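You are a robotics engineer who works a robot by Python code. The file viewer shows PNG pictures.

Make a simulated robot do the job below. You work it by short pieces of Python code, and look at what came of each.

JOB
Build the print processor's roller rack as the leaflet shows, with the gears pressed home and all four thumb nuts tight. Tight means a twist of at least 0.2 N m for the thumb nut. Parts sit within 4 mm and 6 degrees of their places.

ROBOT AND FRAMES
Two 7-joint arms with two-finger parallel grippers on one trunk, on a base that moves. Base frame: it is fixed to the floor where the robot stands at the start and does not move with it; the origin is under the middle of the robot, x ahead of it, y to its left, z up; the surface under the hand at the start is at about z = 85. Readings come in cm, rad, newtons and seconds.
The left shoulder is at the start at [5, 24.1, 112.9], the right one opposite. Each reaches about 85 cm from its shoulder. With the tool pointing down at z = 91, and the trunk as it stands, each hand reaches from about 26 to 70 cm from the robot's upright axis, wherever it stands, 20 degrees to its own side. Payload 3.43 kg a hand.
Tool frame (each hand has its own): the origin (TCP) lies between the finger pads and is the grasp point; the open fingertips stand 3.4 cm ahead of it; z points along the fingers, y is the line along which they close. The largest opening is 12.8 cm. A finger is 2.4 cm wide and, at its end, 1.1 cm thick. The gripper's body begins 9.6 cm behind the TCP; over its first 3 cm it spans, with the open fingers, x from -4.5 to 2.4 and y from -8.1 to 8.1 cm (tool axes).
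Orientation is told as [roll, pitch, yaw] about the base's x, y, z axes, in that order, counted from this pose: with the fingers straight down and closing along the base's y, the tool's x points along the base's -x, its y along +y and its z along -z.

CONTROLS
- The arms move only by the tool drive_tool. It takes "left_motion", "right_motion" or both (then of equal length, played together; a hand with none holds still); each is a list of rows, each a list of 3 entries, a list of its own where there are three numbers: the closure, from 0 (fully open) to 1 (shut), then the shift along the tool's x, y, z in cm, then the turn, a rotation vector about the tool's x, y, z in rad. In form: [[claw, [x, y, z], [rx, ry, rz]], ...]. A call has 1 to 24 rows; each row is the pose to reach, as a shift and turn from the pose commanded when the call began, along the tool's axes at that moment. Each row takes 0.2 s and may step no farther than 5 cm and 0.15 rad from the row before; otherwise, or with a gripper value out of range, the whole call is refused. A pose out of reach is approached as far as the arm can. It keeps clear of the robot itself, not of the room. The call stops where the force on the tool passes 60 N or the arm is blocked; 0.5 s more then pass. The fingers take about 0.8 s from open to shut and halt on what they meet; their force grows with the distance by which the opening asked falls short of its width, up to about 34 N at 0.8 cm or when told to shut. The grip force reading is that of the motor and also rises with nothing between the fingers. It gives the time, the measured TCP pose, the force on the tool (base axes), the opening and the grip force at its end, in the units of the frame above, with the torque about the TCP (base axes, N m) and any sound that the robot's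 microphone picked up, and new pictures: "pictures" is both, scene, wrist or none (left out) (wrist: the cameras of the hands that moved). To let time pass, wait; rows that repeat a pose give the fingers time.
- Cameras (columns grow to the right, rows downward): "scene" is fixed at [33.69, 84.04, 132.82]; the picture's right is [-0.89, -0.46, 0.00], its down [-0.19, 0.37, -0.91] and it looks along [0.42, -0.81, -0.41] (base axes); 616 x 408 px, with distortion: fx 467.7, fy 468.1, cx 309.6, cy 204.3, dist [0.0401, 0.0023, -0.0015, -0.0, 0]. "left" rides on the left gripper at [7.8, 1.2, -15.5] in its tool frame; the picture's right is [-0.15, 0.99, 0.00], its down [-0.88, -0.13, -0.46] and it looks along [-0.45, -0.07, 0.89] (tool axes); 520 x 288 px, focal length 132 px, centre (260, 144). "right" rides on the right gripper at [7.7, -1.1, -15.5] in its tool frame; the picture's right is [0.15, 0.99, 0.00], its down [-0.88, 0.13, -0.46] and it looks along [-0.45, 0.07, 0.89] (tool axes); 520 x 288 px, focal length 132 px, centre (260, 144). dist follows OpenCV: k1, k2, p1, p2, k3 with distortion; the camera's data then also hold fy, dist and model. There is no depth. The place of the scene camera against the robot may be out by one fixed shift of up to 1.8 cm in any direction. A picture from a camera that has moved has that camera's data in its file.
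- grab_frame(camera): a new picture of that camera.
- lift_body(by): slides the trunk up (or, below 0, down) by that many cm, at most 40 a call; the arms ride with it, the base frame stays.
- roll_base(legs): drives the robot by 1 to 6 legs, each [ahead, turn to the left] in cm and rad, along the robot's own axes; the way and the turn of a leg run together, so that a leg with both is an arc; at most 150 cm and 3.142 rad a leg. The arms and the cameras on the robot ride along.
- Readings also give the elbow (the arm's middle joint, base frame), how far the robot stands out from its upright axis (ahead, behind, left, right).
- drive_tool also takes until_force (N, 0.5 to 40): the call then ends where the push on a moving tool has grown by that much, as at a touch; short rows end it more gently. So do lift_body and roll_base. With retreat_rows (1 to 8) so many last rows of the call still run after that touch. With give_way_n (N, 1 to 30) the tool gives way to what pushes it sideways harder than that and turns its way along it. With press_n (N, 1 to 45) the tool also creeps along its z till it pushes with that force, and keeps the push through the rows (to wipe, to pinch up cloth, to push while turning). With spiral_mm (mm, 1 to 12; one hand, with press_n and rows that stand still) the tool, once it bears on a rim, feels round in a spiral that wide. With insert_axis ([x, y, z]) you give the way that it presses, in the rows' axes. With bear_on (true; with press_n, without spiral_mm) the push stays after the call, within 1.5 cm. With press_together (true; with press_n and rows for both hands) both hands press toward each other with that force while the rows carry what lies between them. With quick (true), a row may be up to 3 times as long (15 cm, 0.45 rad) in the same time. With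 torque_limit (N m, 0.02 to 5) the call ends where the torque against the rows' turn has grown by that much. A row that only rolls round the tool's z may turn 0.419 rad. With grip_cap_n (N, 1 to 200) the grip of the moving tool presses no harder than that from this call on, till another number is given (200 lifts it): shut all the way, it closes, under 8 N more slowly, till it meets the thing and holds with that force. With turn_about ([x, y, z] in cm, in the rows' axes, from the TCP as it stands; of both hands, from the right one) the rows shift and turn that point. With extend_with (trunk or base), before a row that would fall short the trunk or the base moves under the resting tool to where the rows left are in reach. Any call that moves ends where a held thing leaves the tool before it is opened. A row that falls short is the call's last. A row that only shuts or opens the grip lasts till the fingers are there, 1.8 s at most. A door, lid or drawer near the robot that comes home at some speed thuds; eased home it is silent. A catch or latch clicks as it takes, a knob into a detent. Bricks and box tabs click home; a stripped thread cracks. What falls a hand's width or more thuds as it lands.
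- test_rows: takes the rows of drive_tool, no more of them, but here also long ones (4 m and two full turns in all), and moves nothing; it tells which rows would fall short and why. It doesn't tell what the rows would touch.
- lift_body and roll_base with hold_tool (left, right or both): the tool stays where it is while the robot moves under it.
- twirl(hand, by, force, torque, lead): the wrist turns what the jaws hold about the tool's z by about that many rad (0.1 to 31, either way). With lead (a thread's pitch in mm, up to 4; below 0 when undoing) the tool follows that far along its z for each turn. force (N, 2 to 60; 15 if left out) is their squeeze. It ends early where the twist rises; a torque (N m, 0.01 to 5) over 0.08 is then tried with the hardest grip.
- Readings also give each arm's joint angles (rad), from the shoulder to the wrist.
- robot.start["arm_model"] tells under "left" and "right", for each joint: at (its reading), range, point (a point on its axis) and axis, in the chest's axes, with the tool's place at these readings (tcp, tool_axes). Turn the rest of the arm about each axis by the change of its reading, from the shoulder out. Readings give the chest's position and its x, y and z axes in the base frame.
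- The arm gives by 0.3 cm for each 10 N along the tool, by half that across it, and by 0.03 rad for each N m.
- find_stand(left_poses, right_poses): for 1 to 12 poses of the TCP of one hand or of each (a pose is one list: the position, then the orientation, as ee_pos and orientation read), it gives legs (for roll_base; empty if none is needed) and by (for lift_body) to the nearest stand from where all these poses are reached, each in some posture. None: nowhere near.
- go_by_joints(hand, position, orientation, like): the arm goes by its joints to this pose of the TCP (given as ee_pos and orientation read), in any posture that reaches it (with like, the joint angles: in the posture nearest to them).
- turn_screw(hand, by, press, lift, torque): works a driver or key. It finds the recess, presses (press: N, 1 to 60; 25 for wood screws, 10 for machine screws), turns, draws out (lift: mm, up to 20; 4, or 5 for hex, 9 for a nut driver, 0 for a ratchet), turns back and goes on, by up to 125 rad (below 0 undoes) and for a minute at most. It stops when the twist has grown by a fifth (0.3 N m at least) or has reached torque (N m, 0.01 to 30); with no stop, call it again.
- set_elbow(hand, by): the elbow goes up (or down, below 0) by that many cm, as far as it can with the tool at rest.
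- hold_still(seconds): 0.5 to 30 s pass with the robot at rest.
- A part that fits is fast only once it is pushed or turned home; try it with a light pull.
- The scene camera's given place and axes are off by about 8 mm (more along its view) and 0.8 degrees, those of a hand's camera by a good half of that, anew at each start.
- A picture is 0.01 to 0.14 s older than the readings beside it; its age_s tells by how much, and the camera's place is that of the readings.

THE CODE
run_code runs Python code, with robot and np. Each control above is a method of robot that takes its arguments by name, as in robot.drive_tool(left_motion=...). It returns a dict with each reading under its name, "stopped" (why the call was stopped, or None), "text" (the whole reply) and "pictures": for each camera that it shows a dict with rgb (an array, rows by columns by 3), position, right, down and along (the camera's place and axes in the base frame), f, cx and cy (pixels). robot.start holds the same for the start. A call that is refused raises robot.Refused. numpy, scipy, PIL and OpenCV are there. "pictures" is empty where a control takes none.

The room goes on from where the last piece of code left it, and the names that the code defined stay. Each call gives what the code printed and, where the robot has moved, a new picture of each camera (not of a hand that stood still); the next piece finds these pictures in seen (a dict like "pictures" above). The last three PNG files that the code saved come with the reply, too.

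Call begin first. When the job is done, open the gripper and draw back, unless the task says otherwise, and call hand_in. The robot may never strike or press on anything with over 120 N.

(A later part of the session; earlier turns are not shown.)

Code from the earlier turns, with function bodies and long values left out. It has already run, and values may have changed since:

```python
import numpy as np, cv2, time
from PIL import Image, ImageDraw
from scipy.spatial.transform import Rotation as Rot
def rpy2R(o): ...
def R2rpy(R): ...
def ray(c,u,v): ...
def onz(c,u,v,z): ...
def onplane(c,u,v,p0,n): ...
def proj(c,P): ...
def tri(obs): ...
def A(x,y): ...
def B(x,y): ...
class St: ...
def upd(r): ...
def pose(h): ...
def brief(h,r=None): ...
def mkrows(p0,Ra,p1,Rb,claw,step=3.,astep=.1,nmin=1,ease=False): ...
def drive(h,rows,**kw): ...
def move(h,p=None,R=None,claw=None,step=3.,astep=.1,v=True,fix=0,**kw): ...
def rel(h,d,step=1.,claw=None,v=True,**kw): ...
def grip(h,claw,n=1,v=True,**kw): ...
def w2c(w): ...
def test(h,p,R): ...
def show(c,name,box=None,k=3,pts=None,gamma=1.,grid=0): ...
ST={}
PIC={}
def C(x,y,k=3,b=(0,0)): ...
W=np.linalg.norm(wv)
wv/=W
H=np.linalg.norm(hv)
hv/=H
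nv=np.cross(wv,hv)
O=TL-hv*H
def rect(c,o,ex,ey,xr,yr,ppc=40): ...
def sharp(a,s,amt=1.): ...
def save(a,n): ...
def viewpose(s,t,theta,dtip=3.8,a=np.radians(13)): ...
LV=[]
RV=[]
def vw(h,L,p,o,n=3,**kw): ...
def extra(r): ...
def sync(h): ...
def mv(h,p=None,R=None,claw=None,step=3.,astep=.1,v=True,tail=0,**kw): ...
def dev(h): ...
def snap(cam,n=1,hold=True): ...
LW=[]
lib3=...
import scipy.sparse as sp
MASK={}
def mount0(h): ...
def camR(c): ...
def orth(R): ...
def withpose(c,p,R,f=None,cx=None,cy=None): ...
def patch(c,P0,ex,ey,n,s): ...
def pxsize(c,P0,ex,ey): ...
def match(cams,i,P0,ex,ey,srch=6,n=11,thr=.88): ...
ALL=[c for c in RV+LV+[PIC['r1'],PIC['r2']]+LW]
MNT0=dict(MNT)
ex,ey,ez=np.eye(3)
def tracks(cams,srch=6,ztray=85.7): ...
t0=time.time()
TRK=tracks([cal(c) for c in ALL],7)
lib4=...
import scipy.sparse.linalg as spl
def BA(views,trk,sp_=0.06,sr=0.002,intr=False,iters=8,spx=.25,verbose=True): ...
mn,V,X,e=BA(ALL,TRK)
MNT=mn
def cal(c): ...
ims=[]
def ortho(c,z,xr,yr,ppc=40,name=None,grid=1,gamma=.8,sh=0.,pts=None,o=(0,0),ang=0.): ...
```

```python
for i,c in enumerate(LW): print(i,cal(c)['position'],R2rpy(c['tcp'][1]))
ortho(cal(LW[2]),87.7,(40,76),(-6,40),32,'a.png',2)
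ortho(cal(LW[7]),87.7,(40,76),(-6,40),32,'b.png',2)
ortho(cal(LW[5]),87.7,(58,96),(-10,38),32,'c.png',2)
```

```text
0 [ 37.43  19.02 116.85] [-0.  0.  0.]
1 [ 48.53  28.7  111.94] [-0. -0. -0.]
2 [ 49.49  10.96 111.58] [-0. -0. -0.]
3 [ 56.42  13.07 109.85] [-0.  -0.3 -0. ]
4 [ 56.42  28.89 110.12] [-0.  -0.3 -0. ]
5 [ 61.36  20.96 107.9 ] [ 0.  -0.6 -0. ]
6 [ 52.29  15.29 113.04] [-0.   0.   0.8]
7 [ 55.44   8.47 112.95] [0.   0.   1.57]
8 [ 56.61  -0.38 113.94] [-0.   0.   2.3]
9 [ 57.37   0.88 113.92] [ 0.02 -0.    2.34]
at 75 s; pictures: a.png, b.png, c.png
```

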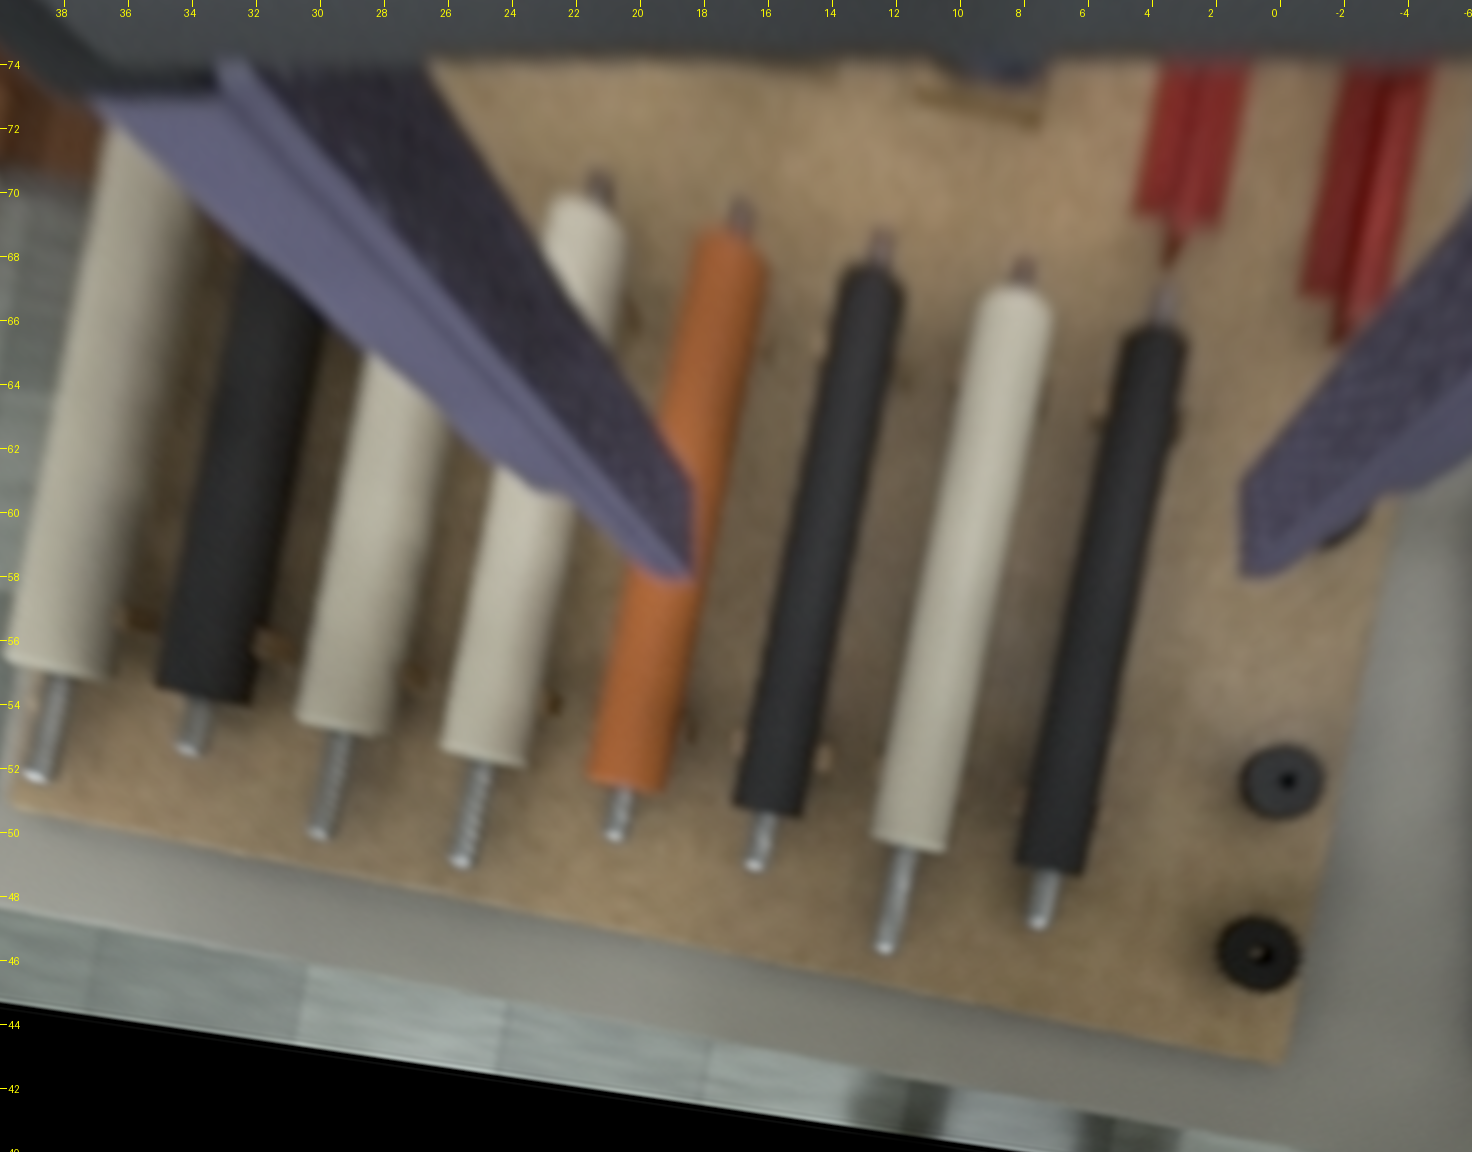

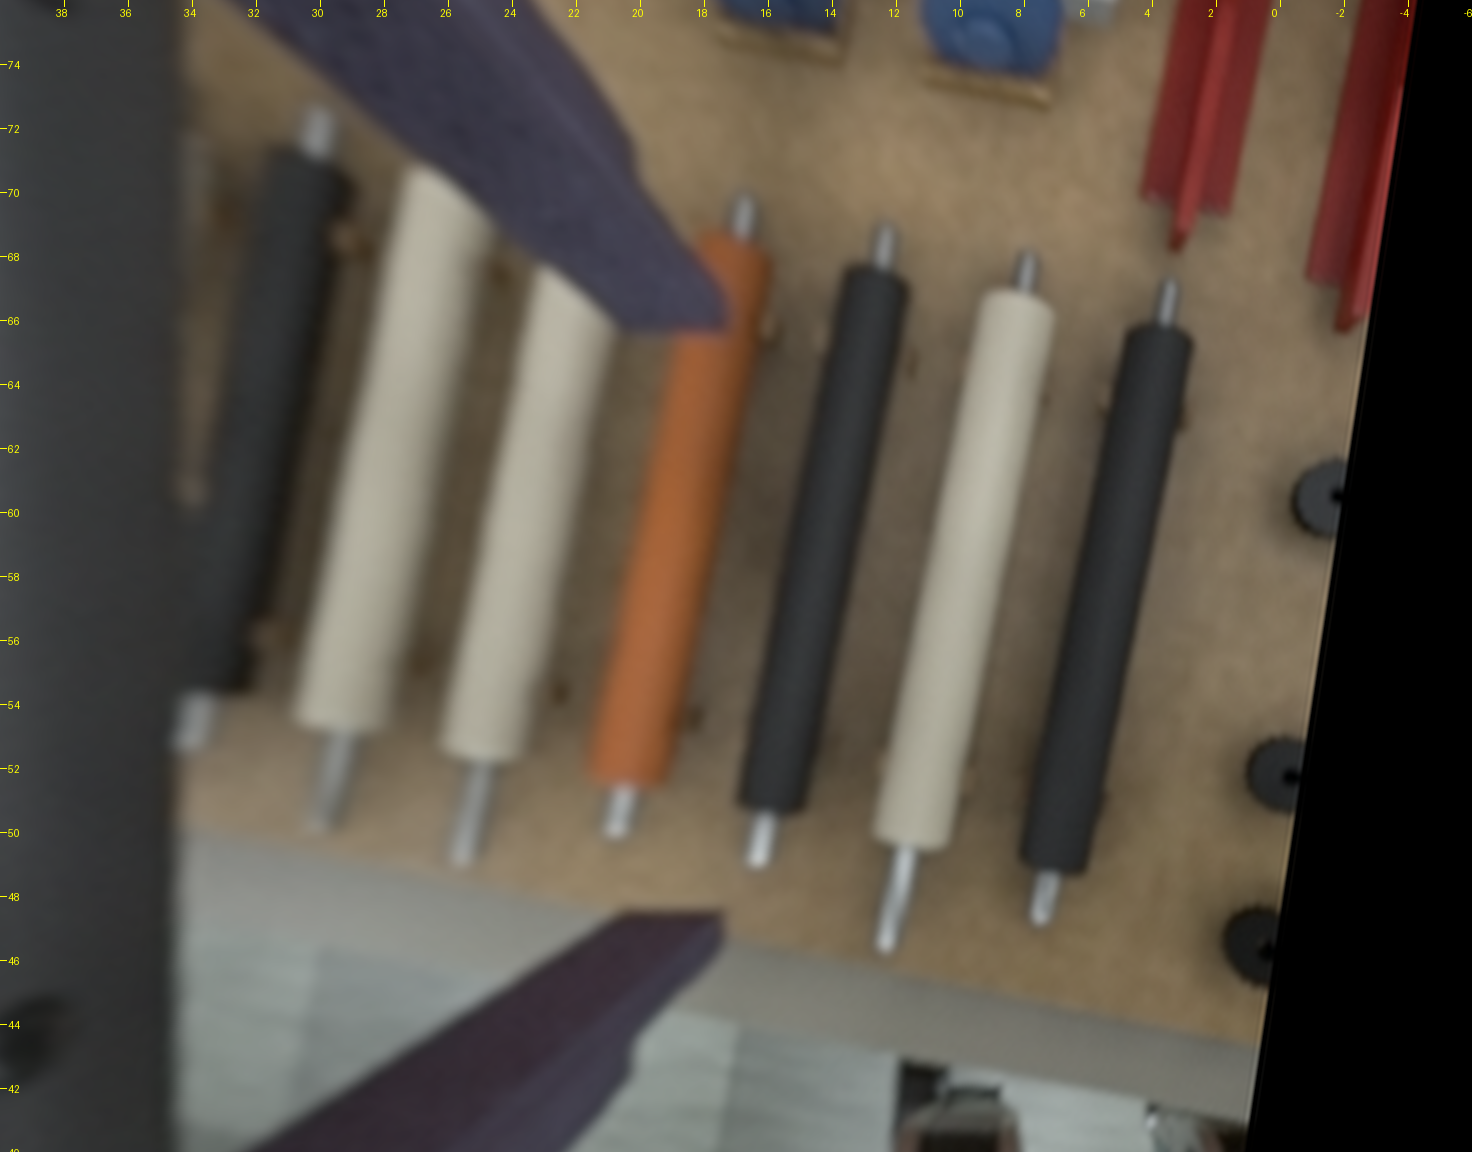

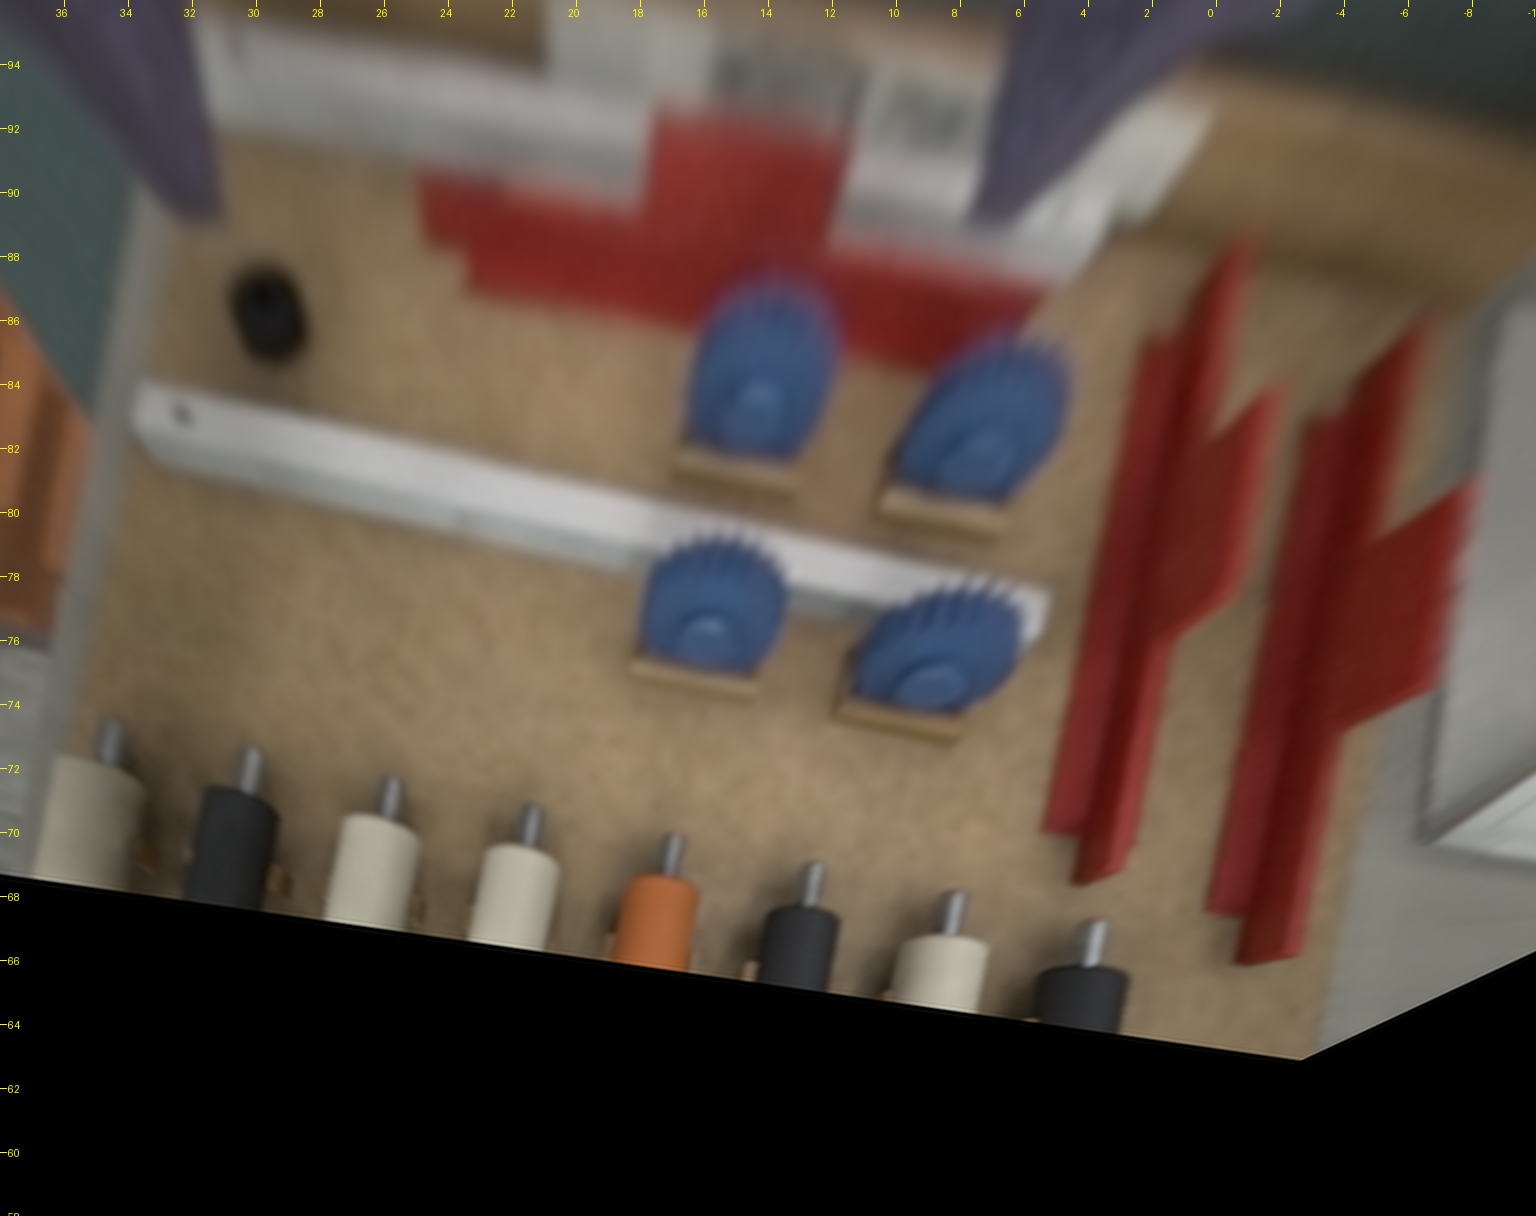

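```python
show(RV[10],'a.png',k=3,gamma=.7); show(RV[11],'b.png',k=3,gamma=.7); show(LW[0],'c.png',k=3,gamma=.7)
print(ST['stands out'])
```

```text
[59.3, 28.0, 30.0, 57.5]
at 75 s; pictures: a.png, b.png, c.png
```

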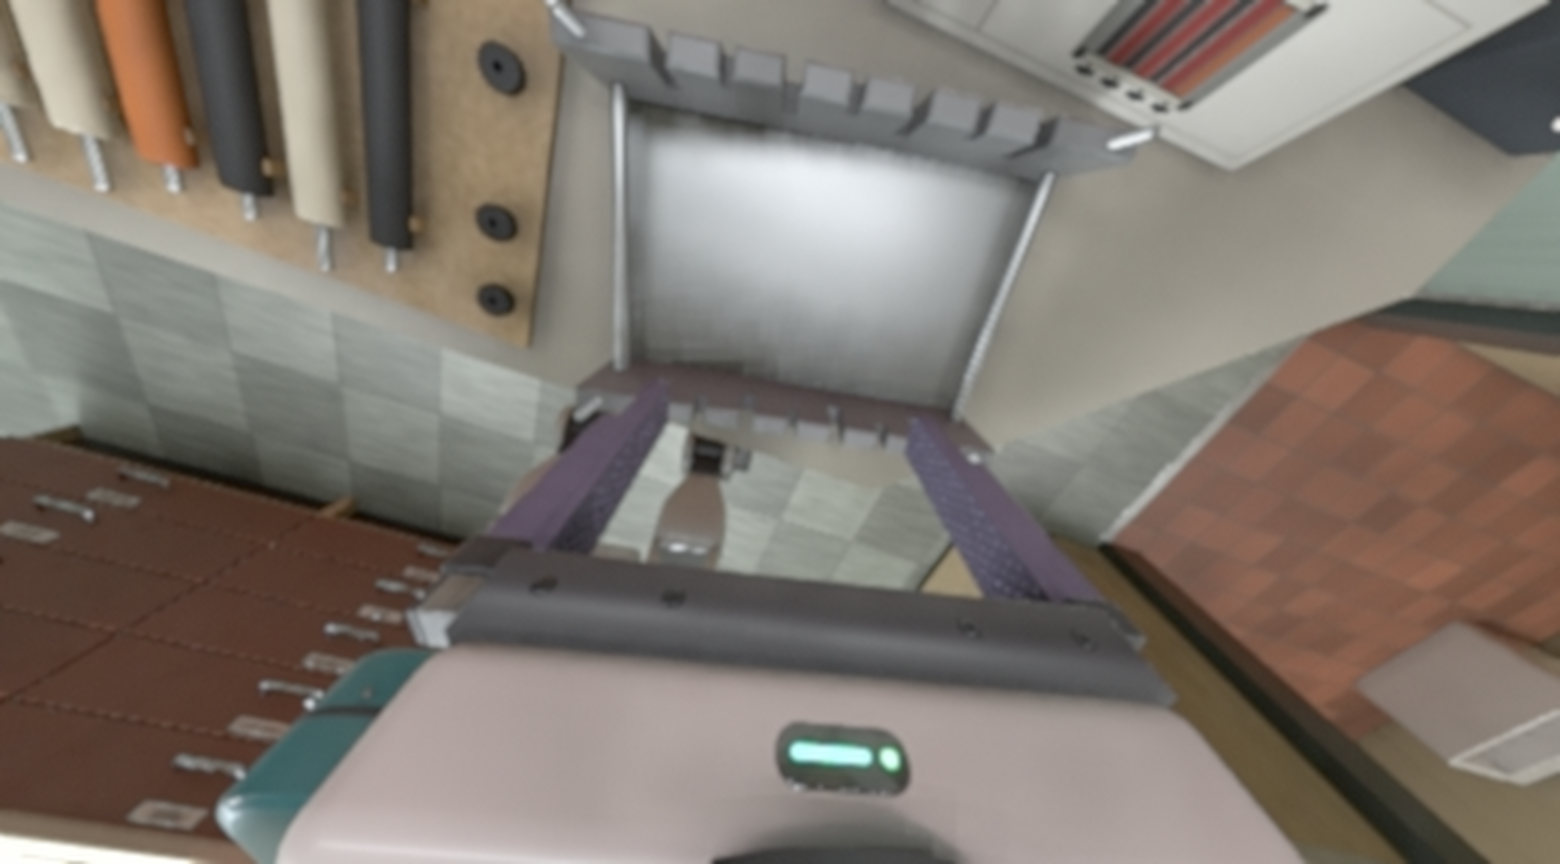

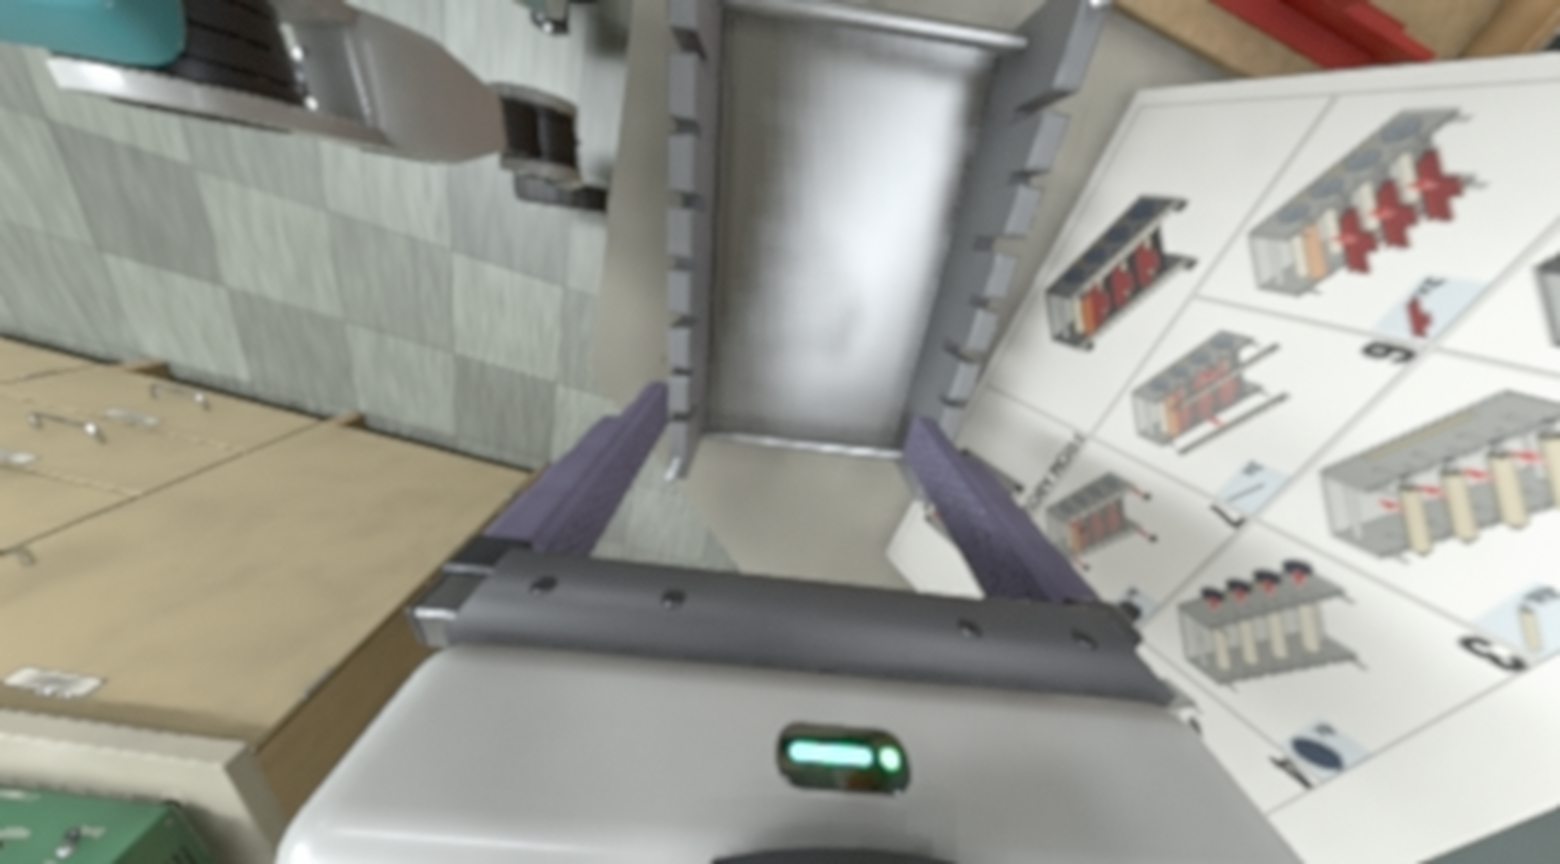

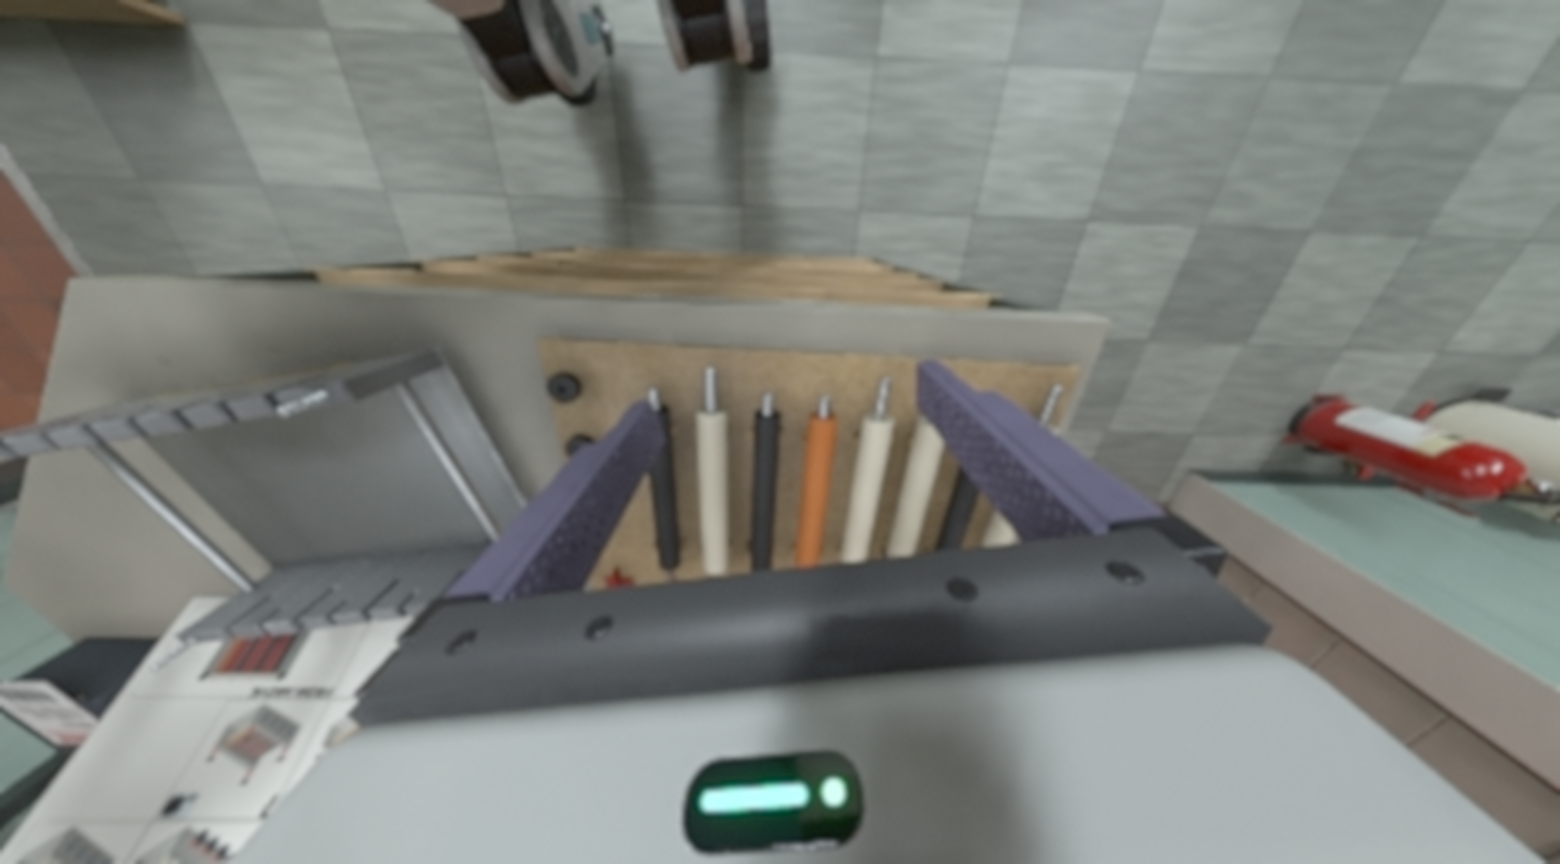

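```python
lib5=r'''
AM=robot.start['arm_model']
def fk(h,q):
    m=AM[h]; R=np.eye(3); t=np.zeros(3); pts=[]; axs=[]
    for i in range(7):
        a=np.array(m['axis'][i]); a=a/np.linalg.norm(a); p=np.array(m['point'][i]); pts.append(R@p+t); axs.append(R@a)
        Ri=Rot.from_rotvec(a*(q[i]-m['at'][i])).as_matrix(); t=R@(p-Ri@p)+t; R=R@Ri
    return R@np.array(m['tcp'])+t, R@orth(np.array(m['tool_axes']).T), np.array(pts), np.array(axs)
def ik(h,p,R,base,zc,q0,qref=None,it=120):
    Rb=Rot.from_euler('z',base[2]).as_matrix(); pc=Rb.T@(np.array(p,float)-[base[0],base[1],zc]); Rc=Rb.T@R
    rg=np.array(AM[h]['range']); q=np.array(q0,float); qref=q.copy() if qref is None else np.array(qref)
    for k in range(it):
        P,Rr,pts,axs=fk(h,q); e=np.r_[(pc-P)/30,Rot.from_matrix(Rc@Rr.T).as_rotvec()]
        J=np.vstack([np.cross(axs,P-pts).T/30,axs.T]); Ji=J.T@np.linalg.inv(J@J.T+1e-3*np.eye(6))
        dq=Ji@e+(np.eye(7)-Ji@J)@(qref-q)*(.1 if k<it-25 else 0); dq*=min(1,.3/max(np.abs(dq).max(),1e-9))
        q=np.clip(q+dq,rg[:,0]+.03,rg[:,1]-.03)
        if k>25 and np.abs(dq).max()<1e-4: break
    P,Rr,pts,axs=fk(h,q)
    return q,np.linalg.norm(pc-P),np.linalg.norm(Rot.from_matrix(Rc@Rr.T).as_rotvec()),(Rb@pts.T).T+[base[0],base[1],zc]
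'''
open('lib5.py','w').write(lib5); exec(lib5)
for h in('left','right'):
    P,R,_,_=fk(h,ST[h+'_joint angles']); print(P+ST['chest position'],ST[h+'_ee_pos'],R2rpy(R))
print('cab',onz(cal(RV[11]),*C(535,470),0),onz(cal(LW[0]),*C(185,25),0),onz(cal(RV[11]),*C(360,415),0),onz(cal(RV[11]),*C(165,368),0),onz(cal(RV[10]),*C(950,540),0),onz(cal(RV[10]),*C(350,500),0),onz(cal(RV[10]),*C(80,430),0))
print('table',onz(cal(LW[0]),*C(1108,316),85.3),onz(cal(LW[0]),*C(72,280),85.3),onz(cal(RV[3]),*C(660,72),85.3),onz(cal(RV[3]),*C(240,375),85.3))
print('shelf',onz(cal(LW[0]),*C(870,258),10),onz(cal(LW[0]),*C(570,248),10))
print('wheels',onz(cal(LW[0]),*C(765,65),6),onz(cal(LW[0]),*C(575,100),6),onz(cal(RV[11]),*C(605,205),6))
TG={'r8':([63.5,35.8,90],-.19),'r1':([57.2,5.3,90],-.19),'sl1':([52,-13.7,92.5],.01),'sl4':([52,-33.4,92.5],.01),'sl4hi':([52,-33.4,103],.01),'g1':([75,9,91],-.19),'g4':([82.5,15,91],-.19),'gp4':([40.5,-33.6,93],.01),'gp1':([40.5,-13.8,93],.01),'gd1':([75.5,-3.3,92],-.19),'gd3':([87.5,15,92],-1.76),'b1':([80,19,90],-1.76),'b2':([91.5,17.5,90],-1.76),'bp1':([42.6,-23.6,98],-1.57),'bp2':([61.5,-23.4,98],-1.57),'n4':([86,29.5,90],-.8),'np':([61.6,-36.8,100],-.8)}
q0=[1.63,0.7,-1.6,1.27,1.61,-1.59,0.57]
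for base in ([8,0,-.7],[12,0,-.7],[12,-3,-.9],[16,0,-.9]):
    print(base)
    for k,(p,yw) in TG.items():
        q,e,ea,pts=ik('left',p,rpy2R([0,0,yw]),base,116,q0); print('  ',k,q,round(e,1),round(ea,2),pts[3])
```

```text
[52.41  6.88 99.03] [52.44, 6.81, 99.02] [ 0.02 -0.    2.34]
[ 43.78 -33.83 108.1 ] [43.75, -33.87, 108.04] [ 0.01 -0.01 -0.01]
cab [ -26.29 -106.42    0.  ] [ -20.5  -102.44    0.  ] [-79.93 -92.4    0.  ] [-133.98  -83.76    0.  ] [ -37.66 -103.63   -0.  ] [-60.12 120.61   0.  ] [-45.94 202.69   0.  ]
table [47.09 43.59 85.3 ] [ 33.05 -33.53  85.3 ] [ 33.16 -33.86  85.3 ] [ 59.17 -70.81  85.3 ]
shelf [46.84 40.58 10.  ] [ 33.87 -32.01  10.  ]
wheels [ 5.96 20.82  6.  ] [  5.69 -21.5    6.  ] [  4.92 -20.75   6.  ]
[8, 0, -0.7]
   r8 [ 1.58  2.08 -1.65  1.77  1.55 -1.5   0.2 ] 0.0 0.0 [ 35.07  45.31 115.77]
   r1 [ 1.57  1.44 -1.66  2.19  1.52 -1.5   1.26] 0.0 0.0 [ 51.53  34.74 115.82]
   sl1 [ 1.61  0.78 -1.62  1.93  1.59 -1.54  1.86] 0.0 0.0 [ 58.41  15.67 116.84]
   sl4 [ 1.59  0.12 -1.61  1.07  1.61 -1.55  1.66] 0.0 0.0 [ 52.25  -3.34 116.64]
   sl4hi [ 1.77  0.09 -1.56  0.99  1.73 -1.7   1.62] 0.0 0.0 [ 51.21  -3.65 122.3 ]
   g1 [ 1.59  1.29 -1.63  1.46  1.58 -1.52  0.69] 0.0 0.0 [ 54.28  30.73 116.03]
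   g4 [ 1.57  1.2  -1.63  1.02  1.6  -1.52  0.33] 0.0 0.0 [ 55.55  28.26 115.93]
   gp4 [ 1.61  0.04 -1.61  1.32  1.62 -1.55  1.99] 0.0 0.0 [ 50.64  -5.3  117.2 ]
   gp1 [ 1.63  0.61 -1.61  2.18  1.61 -1.54  2.27] 0.0 0.0 [ 58.04  10.61 117.46]
   gd1 [ 1.59  0.95 -1.62  1.26  1.59 -1.54  0.82] 0.0 0.0 [ 57.87  21.04 116.34]
   gd3 [ 1.57  0.94 -1.61  0.5   1.6  -1.56 -1.5 ] 0.0 0.0 [ 57.93  20.71 115.98]
   b1 [ 1.56  1.35 -1.64  1.19  1.6  -1.5  -1.23] 0.0 0.0 [ 53.2   32.47 115.77]
   b2 [ 1.52  0.77 -1.63  0.06  1.67 -1.51 -1.76] 2.8 0.02 [ 58.39  15.33 114.64]
   bp1 [ 1.69  0.37 -1.53  1.75  1.69 -1.63  0.52] 0.0 0.0 [ 55.83   3.32 119.58]
   bp2 [ 1.67  0.47 -1.56  1.25  1.64 -1.65 -0.09] 0.0 0.0 [ 56.93   6.2  118.99]
   n4 [ 1.52  1.16 -1.6   0.45  1.64 -1.51 -0.81] 0.0 0.0 [ 56.02  27.16 115.15]
   np [ 1.7  -0.11 -1.58  0.36  1.64 -1.67  0.38] 1.7 0.02 [ 47.15  -8.38 119.98]
[12, 0, -0.7]
   r8 [ 1.57  2.21 -1.65  1.92  1.54 -1.5   0.23] 0.0 0.0 [ 35.33  46.03 115.87]
   r1 [ 1.56  1.46 -1.66  2.33  1.51 -1.5   1.38] 0.0 0.0 [ 55.14  35.21 115.79]
   sl1 [ 1.61  0.74 -1.61  2.03  1.59 -1.54  2.  ] 0.0 0.0 [ 62.4   14.5  116.89]
   sl4 [ 1.6   0.11 -1.61  1.19  1.61 -1.55  1.78] 0.0 0.0 [ 56.04  -3.61 116.73]
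   sl4hi [ 1.79  0.09 -1.56  1.11  1.75 -1.69  1.75] 0.0 0.0 [ 55.03  -3.74 122.69]
   g1 [ 1.59  1.37 -1.64  1.66  1.57 -1.52  0.8 ] 0.0 0.0 [ 56.88  32.94 116.02]
   g4 [ 1.58  1.33 -1.63  1.29  1.59 -1.52  0.47] 0.0 0.0 [ 57.62  31.81 116.  ]
   gp4 [ 1.61 -0.01 -1.61  1.37  1.62 -1.54  2.09] 0.0 0.0 [ 53.52  -6.5  117.3 ]
   gp1 [ 1.63  0.52 -1.61  2.23  1.61 -1.53  2.42] 0.0 0.0 [ 61.46   7.74 117.63]
   gd1 [ 1.6   1.02 -1.62  1.47  1.59 -1.54  0.96] 0.0 0.0 [ 61.37  23.22 116.38]
   gd3 [ 1.59  1.16 -1.62  0.95  1.59 -1.55 -1.27] 0.0 0.0 [ 60.02  27.21 116.16]
   b1 [ 1.57  1.47 -1.65  1.42  1.58 -1.5  -1.11] 0.0 0.0 [ 54.93  35.45 115.85]
   b2 [ 1.53  0.98 -1.6   0.48  1.62 -1.52 -1.55] 0.0 0.0 [ 61.72  21.74 115.09]
   bp1 [ 1.7   0.3  -1.53  1.81  1.71 -1.62  0.64] 0.0 0.0 [ 58.98   1.55 119.83]
   bp2 [ 1.68  0.48 -1.55  1.4   1.65 -1.65  0.05] 0.0 0.0 [ 61.03   6.55 119.03]
   n4 [ 1.55  1.4  -1.64  0.91  1.62 -1.5  -0.59] 0.0 0.0 [ 56.3   33.74 115.72]
   np [ 1.7  -0.15 -1.57  0.39  1.64 -1.68  0.44] 0.0 0.0 [ 50.14  -9.18 120.04]
[12, -3, -0.9]
   r8 [ 1.55  2.54 -1.65  1.82  1.56 -1.48 -0.01] 0.3 0.01 [ 33.98  39.13 116.24]
   r1 [ 1.56  1.98 -1.68  2.48  1.48 -1.5   1.22] 0.0 0.0 [ 50.35  34.49 115.86]
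   sl1 [ 1.62  1.14 -1.62  2.31  1.58 -1.55  2.08] 0.0 0.0 [ 64.56  13.62 116.58]
   sl4 [ 1.61  0.53 -1.62  1.61  1.6  -1.54  1.99] 0.0 0.0 [ 62.11  -5.1  116.89]
   sl4hi [ 1.83  0.5  -1.59  1.55  1.79 -1.68  1.96] 0.0 0.0 [ 61.27  -5.02 123.03]
   g1 [ 1.59  1.8  -1.63  1.8   1.56 -1.53  0.71] 0.0 0.0 [ 54.75  31.18 115.75]
   g4 [ 1.6   1.73 -1.64  1.41  1.57 -1.53  0.39] 0.0 0.0 [ 56.3   29.69 115.79]
   gp4 [ 1.62  0.34 -1.61  1.75  1.62 -1.54  2.32] 0.0 0.0 [ 59.18 -10.05 117.48]
   gp1 [ 1.64  0.83 -1.61  2.48  1.61 -1.54  2.59] 0.8 0.02 [ 64.75   3.97 117.46]
   gd1 [ 1.61  1.47 -1.62  1.71  1.57 -1.55  0.95] 0.0 0.0 [ 61.17  23.12 116.08]
   gd3 [ 1.61  1.57 -1.62  1.11  1.58 -1.56 -1.32] 0.0 0.0 [ 59.46  25.87 115.97]
   b1 [ 1.58  1.87 -1.65  1.5   1.57 -1.5  -1.23] 0.0 0.0 [ 53.21  32.48 115.74]
   b2 [ 1.54  1.43 -1.64  0.74  1.64 -1.5  -1.54] 0.0 0.0 [ 61.81  21.91 115.64]
   bp1 [ 1.71  0.63 -1.53  2.12  1.74 -1.62  0.82] 0.0 0.0 [ 63.21  -1.78 119.81]
   bp2 [ 1.69  0.9  -1.55  1.75  1.66 -1.67  0.18] 0.0 0.0 [ 64.91   6.31 118.51]
   n4 [ 1.59  1.75 -1.68  0.93  1.62 -1.5  -0.72] 0.0 0.0 [ 56.01  29.99 115.7 ]
   np [ 1.71  0.45 -1.57  1.16  1.66 -1.68  0.81] 0.0 0.0 [ 60.87  -6.95 120.12]
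[16, 0, -0.9]
   r8 [ 1.39  2.54 -1.67  2.04  1.63 -1.34  0.08] 4.0 0.12 [ 38.19  41.87 120.07]
   r1 [ 1.56  1.87 -1.69  2.48  1.46 -1.5   1.45] 3.8 0.12 [ 57.18  35.51 115.84]
   sl1 [ 1.62  0.96 -1.62  2.3   1.58 -1.55  2.25] 0.0 0.0 [ 69.05  11.06 116.78]
   sl4 [ 1.61  0.39 -1.61  1.54  1.6  -1.54  2.06] 0.0 0.0 [ 64.02  -5.85 116.92]
   sl4hi [ 1.83  0.37 -1.59  1.48  1.8  -1.66  2.03] 0.0 0.0 [ 63.1   -5.64 123.42]
   g1 [ 1.59  1.81 -1.63  1.97  1.55 -1.53  0.87] 0.0 0.0 [ 58.7   34.23 115.75]
   g4 [ 1.59  1.79 -1.63  1.63  1.56 -1.53  0.56] 0.0 0.0 [ 59.12  33.85 115.76]
   gp4 [ 1.62  0.18 -1.61  1.63  1.62 -1.54  2.35] 0.0 0.0 [ 60.04 -10.76 117.51]
   gp1 [ 1.64  0.61 -1.61  2.43  1.61 -1.53  2.73] 0.0 0.0 [ 67.06   0.26 117.77]
   gd1 [ 1.61  1.43 -1.62  1.84  1.57 -1.55  1.12] 0.0 0.0 [ 65.71  25.11 116.12]
   gd3 [ 1.61  1.65 -1.62  1.38  1.57 -1.56 -1.14] 0.0 0.0 [ 61.95  30.85 115.88]
   b1 [ 1.58  1.93 -1.65  1.72  1.56 -1.5  -1.07] 0.0 0.0 [ 55.72  36.59 115.79]
   b2 [ 1.57  1.56 -1.66  1.11  1.61 -1.49 -1.31] 0.0 0.0 [ 63.64  28.61 115.83]
   bp1 [ 1.71  0.46 -1.53  2.04  1.73 -1.61  0.91] 0.0 0.0 [ 65.04  -3.64 120.15]
   bp2 [ 1.69  0.79 -1.55  1.75  1.67 -1.66  0.3 ] 0.0 0.0 [ 68.47   5.71 118.79]
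   n4 [ 1.59  1.89 -1.66  1.27  1.59 -1.5  -0.52] 0.0 0.0 [ 56.69  35.88 115.66]
   np [ 1.71  0.34 -1.57  1.11  1.67 -1.68  0.88] 0.0 0.0 [ 62.93  -6.95 120.26]
at 75 s; pictures: none, as the robot has not moved
```

```python
sync('left')
mv('left',[48,12,104],rpy2R([0,0,1.2]),astep=.13); print(ST['left_joint angles'],ST['left_elbow'])
mv('left',[36,32,104],rpy2R([0,0,0.5]),astep=.13); print(ST['left_joint angles'],ST['left_elbow'],ST['stands out'])
```

```text
left pos [ 48.03  12.1  103.92] ori [-0.008, -0.001, 1.201] F [1.2, 0.6, -0.7] T [-0.03, -0.02, 0.03] w 12.82 gf 0.0 stop None t 77.7
[2.185, 0.394, -2.185, 1.613, 2.142, -1.246, 2.15] [29.47, 34.55, 135.93]
left pos [ 35.95  31.98 104.14] ori [-0.001, -0.007, 0.503] F [-0.1, -0.6, 0.0] T [0.03, -0.02, 0.02] w 12.82 gf 0.0 stop None t 79.7
[2.337, 1.237, -2.161, 2.14, 1.836, -1.566, 1.333] [13.99, 52.64, 127.36] [48.5, 28.0, 59.7, 57.5]
at 80 s; pictures: scene, left
```

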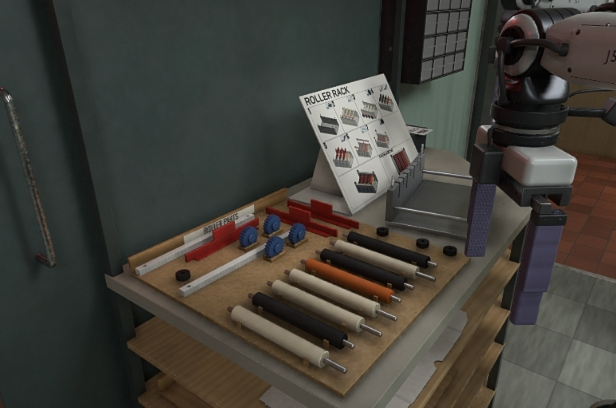

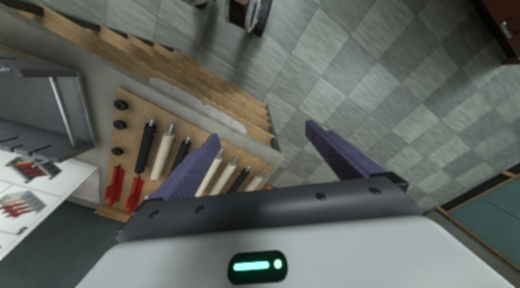

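```python
mv('right',[38,-30,110],rpy2R([0,0,0]))
r=upd(robot.roll_base(legs=[[0,-0.14],[12,0]])); extra(r); print(ST['robot x, y, heading'],r['stopped'])
if not r['stopped']:
    r=upd(robot.roll_base(legs=[[0,-0.75-ST['robot x, y, heading'][2]]])); extra(r); print(ST['robot x, y, heading'],r['stopped'])
sync('left');sync('right'); brief('left');brief('right'); print(ST['chest position'],ST['chest axes'])
```

```text
right pos [ 38.04 -29.91 109.99] ori [0.008, -0.009, -0.008] F [0.3, 1.3, -0.4] T [0.01, 0.03, -0.01] w 12.82 gf 0.0 stop None t 80.7
  >> stops so far: 1 | stopped in leg 2: the robot was blocked (the scanner: something stands in the base's way); the commanded pose is now the measured one
[10.37, -1.41, -0.131] stopped in leg 2: the robot was blocked (the scanner: something stands in the base's way); the commanded pose is now the measured one
left pos [ 50.14  25.47 104.12] ori [-0.001, -0.009, 0.368] F [-0.7, 0.4, -0.3] T [0.0, -0.02, 0.01] w 12.82 gf 0.1 stop stopped in leg 2: the robot was blocked (the scanner: something stands in the base's way); the commanded pose is now the measured one t 86.4
right pos [ 43.78 -36.04 109.98] ori [0.009, -0.005, -0.143] F [1.5, 0.4, -0.3] T [0.01, 0.02, 0.0] w 12.82 gf 0.0 stop stopped in leg 2: the robot was blocked (the scanner: something stands in the base's way); the commanded pose is now the measured one t 86.4
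[10.2, -1.45, 120.0] [[0.9909, -0.1346, 0.0], [0.1346, 0.9909, 0.0], [0.0, 0.0, 1.0]]
at 86 s; pictures: scene, right, left
```

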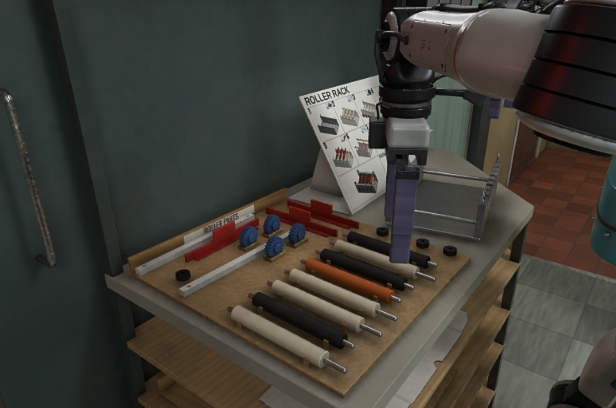

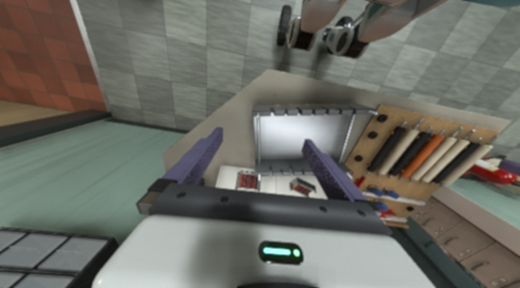

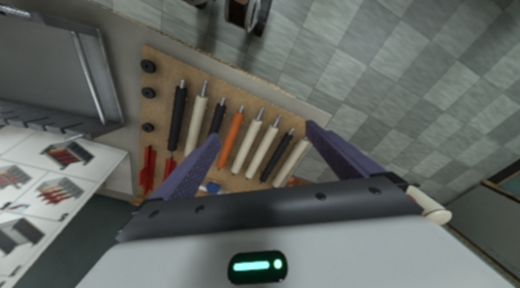

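```python
r=upd(robot.roll_base(legs=[[0,-0.76-ST['robot x, y, heading'][2]]])); extra(r); print(ST['robot x, y, heading'],r['stopped'])
sync('left');sync('right'); brief('left');brief('right'); print(ST['chest position'],ST['chest axes'])
```

```text
>> stops so far: 1
[10.05, -1.51, -0.773] None
left pos [ 58.31  -3.73 104.13] ori [0.002, -0.004, -0.272] F [-0.3, -0.3, -0.6] T [-0.05, 0.01, 0.0] w 12.82 gf 0.1 stop None t 88.7
right pos [ 16.37 -49.25 109.87] ori [0.007, -0.004, -0.782] F [-0.7, 0.5, 0.5] T [-0.06, 0.02, 0.0] w 12.82 gf 0.1 stop None t 88.7
[10.22, -1.43, 120.0] [[0.7143, -0.6998, 0.0], [0.6998, 0.7143, -0.0003], [0.0002, 0.0003, 1.0]]
at 89 s; pictures: scene, right, left
```

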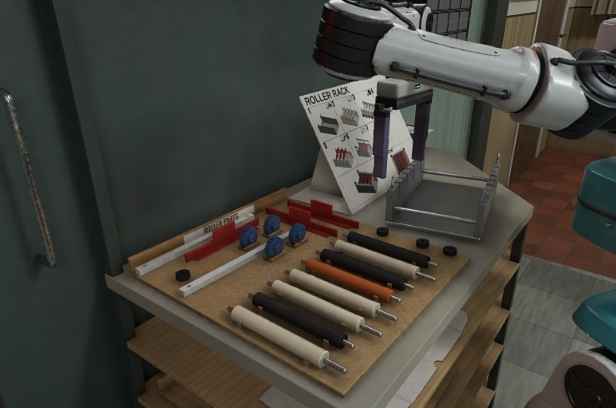

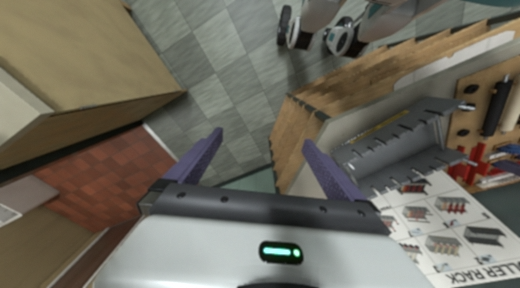

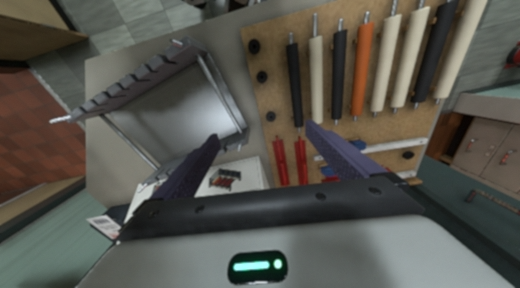

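```python
def extra(r):
    known=('time_s','left_','right_','trunk travel','robot x','stands out','chest','right joints allow','left joints allow','stops so far')
    ls=[l for l in r['text'].split('\n') if l.strip() and not l.startswith(known)]
    if ls: print('  >>',' | '.join(ls))
def look(h,L,p,o,**kw):
    r=mv(h,p,rpy2R(o),v=False,astep=.13,**kw)
    c=snap(h,3); c['gray']=np.log(c['rgb'].mean(2)+15).astype(np.float32); L.append(c); d=dev(h)
    print(len(L)-1,p,o,d[0],d[1]*1000,r['stopped'],ST[h+'_joint angles'],ST['chest position'][2])
    if r['stopped']: raise RuntimeError('stopped')
    return c
r=upd(robot.lift_body(by=-3)); sync('left'); sync('right')
L2=[]
for p,o in [([56,-14,102],[0,0,0]),([56,-24,102],[0,0,0]),([54,-30,102],[0,0,-.6]),([52,-26,102],[0,0,-1.57]),([50,-20,102],[0,0,-2.6]),([54,0,102],[0,0,-1.57]),([64,10,97],[0,0,-.19]),([66,28,97],[0,0,-.19]),([80,22,97],[0,0,-.19]),([82,8,98],[0,0,-.19]),([82,12,98],[0,0,-1.76]),([74,6,98],[0,0,-1.76]),([72,16,98],[0,0,-3.0])]:
    look('left',L2,p,o)
show(L2[8],'a.png',k=3); show(L2[10],'b.png',k=3); show(L2[-1],'c.png',k=3)
```

```text
0 [56, -14, 102] [0, 0, 0] [ 0.05 -0.08 -0.1 ] [-0.99  3.   -4.  ] None [2.231, 0.852, -2.103, 1.946, 1.963, -1.417, 1.721] 116.83
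1 [56, -24, 102] [0, 0, 0] [ 0.01 -0.08 -0.03] [ 0.01  3.   -6.  ] None [2.1, 0.539, -2.042, 1.613, 2.021, -1.389, 1.695] 117.1
2 [54, -30, 102] [0, 0, -0.6] [ 0.   -0.09 -0.18] [-1.39 -0.26 -3.  ] None [1.997, 0.361, -1.943, 1.405, 2.0, -1.443, 1.115] 116.87
3 [52, -26, 102] [0, 0, -1.57] [-0.02 -0.17 -0.19] [2.99 4.   1.01] None [1.97, 0.492, -1.845, 1.63, 1.92, -1.48, 0.279] 117.06
4 [50, -20, 102] [0, 0, -2.6] [-0.06  0.03 -0.08] [ 0.17  3.6  -2.  ] None [1.946, 0.675, -1.751, 1.908, 1.868, -1.531, -0.627] 117.07
5 [54, 0, 102] [0, 0, -1.57] [ 0.01  0.17 -0.27] [-4. -2. -2.] None [2.107, 1.41, -1.801, 2.337, 1.838, -1.726, 0.14] 117.11
6 [64, 10, 97] [0, 0, -0.19] [ 0.03 -0.05 -0.14] [-0.22  4.12 -2.  ] None [2.032, 1.728, -1.85, 2.1, 1.602, -1.759, 0.969] 116.6
7 [66, 28, 97] [0, 0, -0.19] [ 0.19  0.12 -0.21] [ 1.74  3.74 -3.  ] None [1.712, 2.107, -1.531, 1.885, 1.553, -1.751, 0.36] 117.1
8 [80, 22, 97] [0, 0, -0.19] [-0.11 -0.04 -0.03] [ 0.57  2.95 -2.  ] None [1.634, 1.618, -1.501, 1.332, 1.538, -1.702, 0.293] 116.67
9 [82, 8, 98] [0, 0, -0.19] [-0.2   0.2  -0.16] [ 0.57  2.95 -2.  ] None [1.599, 1.312, -1.464, 1.265, 1.539, -1.703, 0.536] 117.21
10 [82, 12, 98] [0, 0, -1.76] [ 0.03  0.12 -0.15] [-5.7   2.12 -3.  ] None [1.543, 1.388, -1.405, 1.262, 1.529, -1.698, -1.115] 117.63
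11 [74, 6, 98] [0, 0, -1.76] [ 0.05 -0.16 -0.02] [-1.36 -1.77 -2.  ] None [1.503, 1.44, -1.368, 1.665, 1.573, -1.703, -0.763] 117.63
12 [72, 16, 98] [0, 0, -3.0] [ 0.17  0.11 -0.22] [ 5.66  2.82 -1.01] None [1.449, 1.726, -1.337, 1.768, 1.609, -1.682, -2.182] 117.21
at 127 s; pictures: scene, right, left, a.png, b.png, c.png
```

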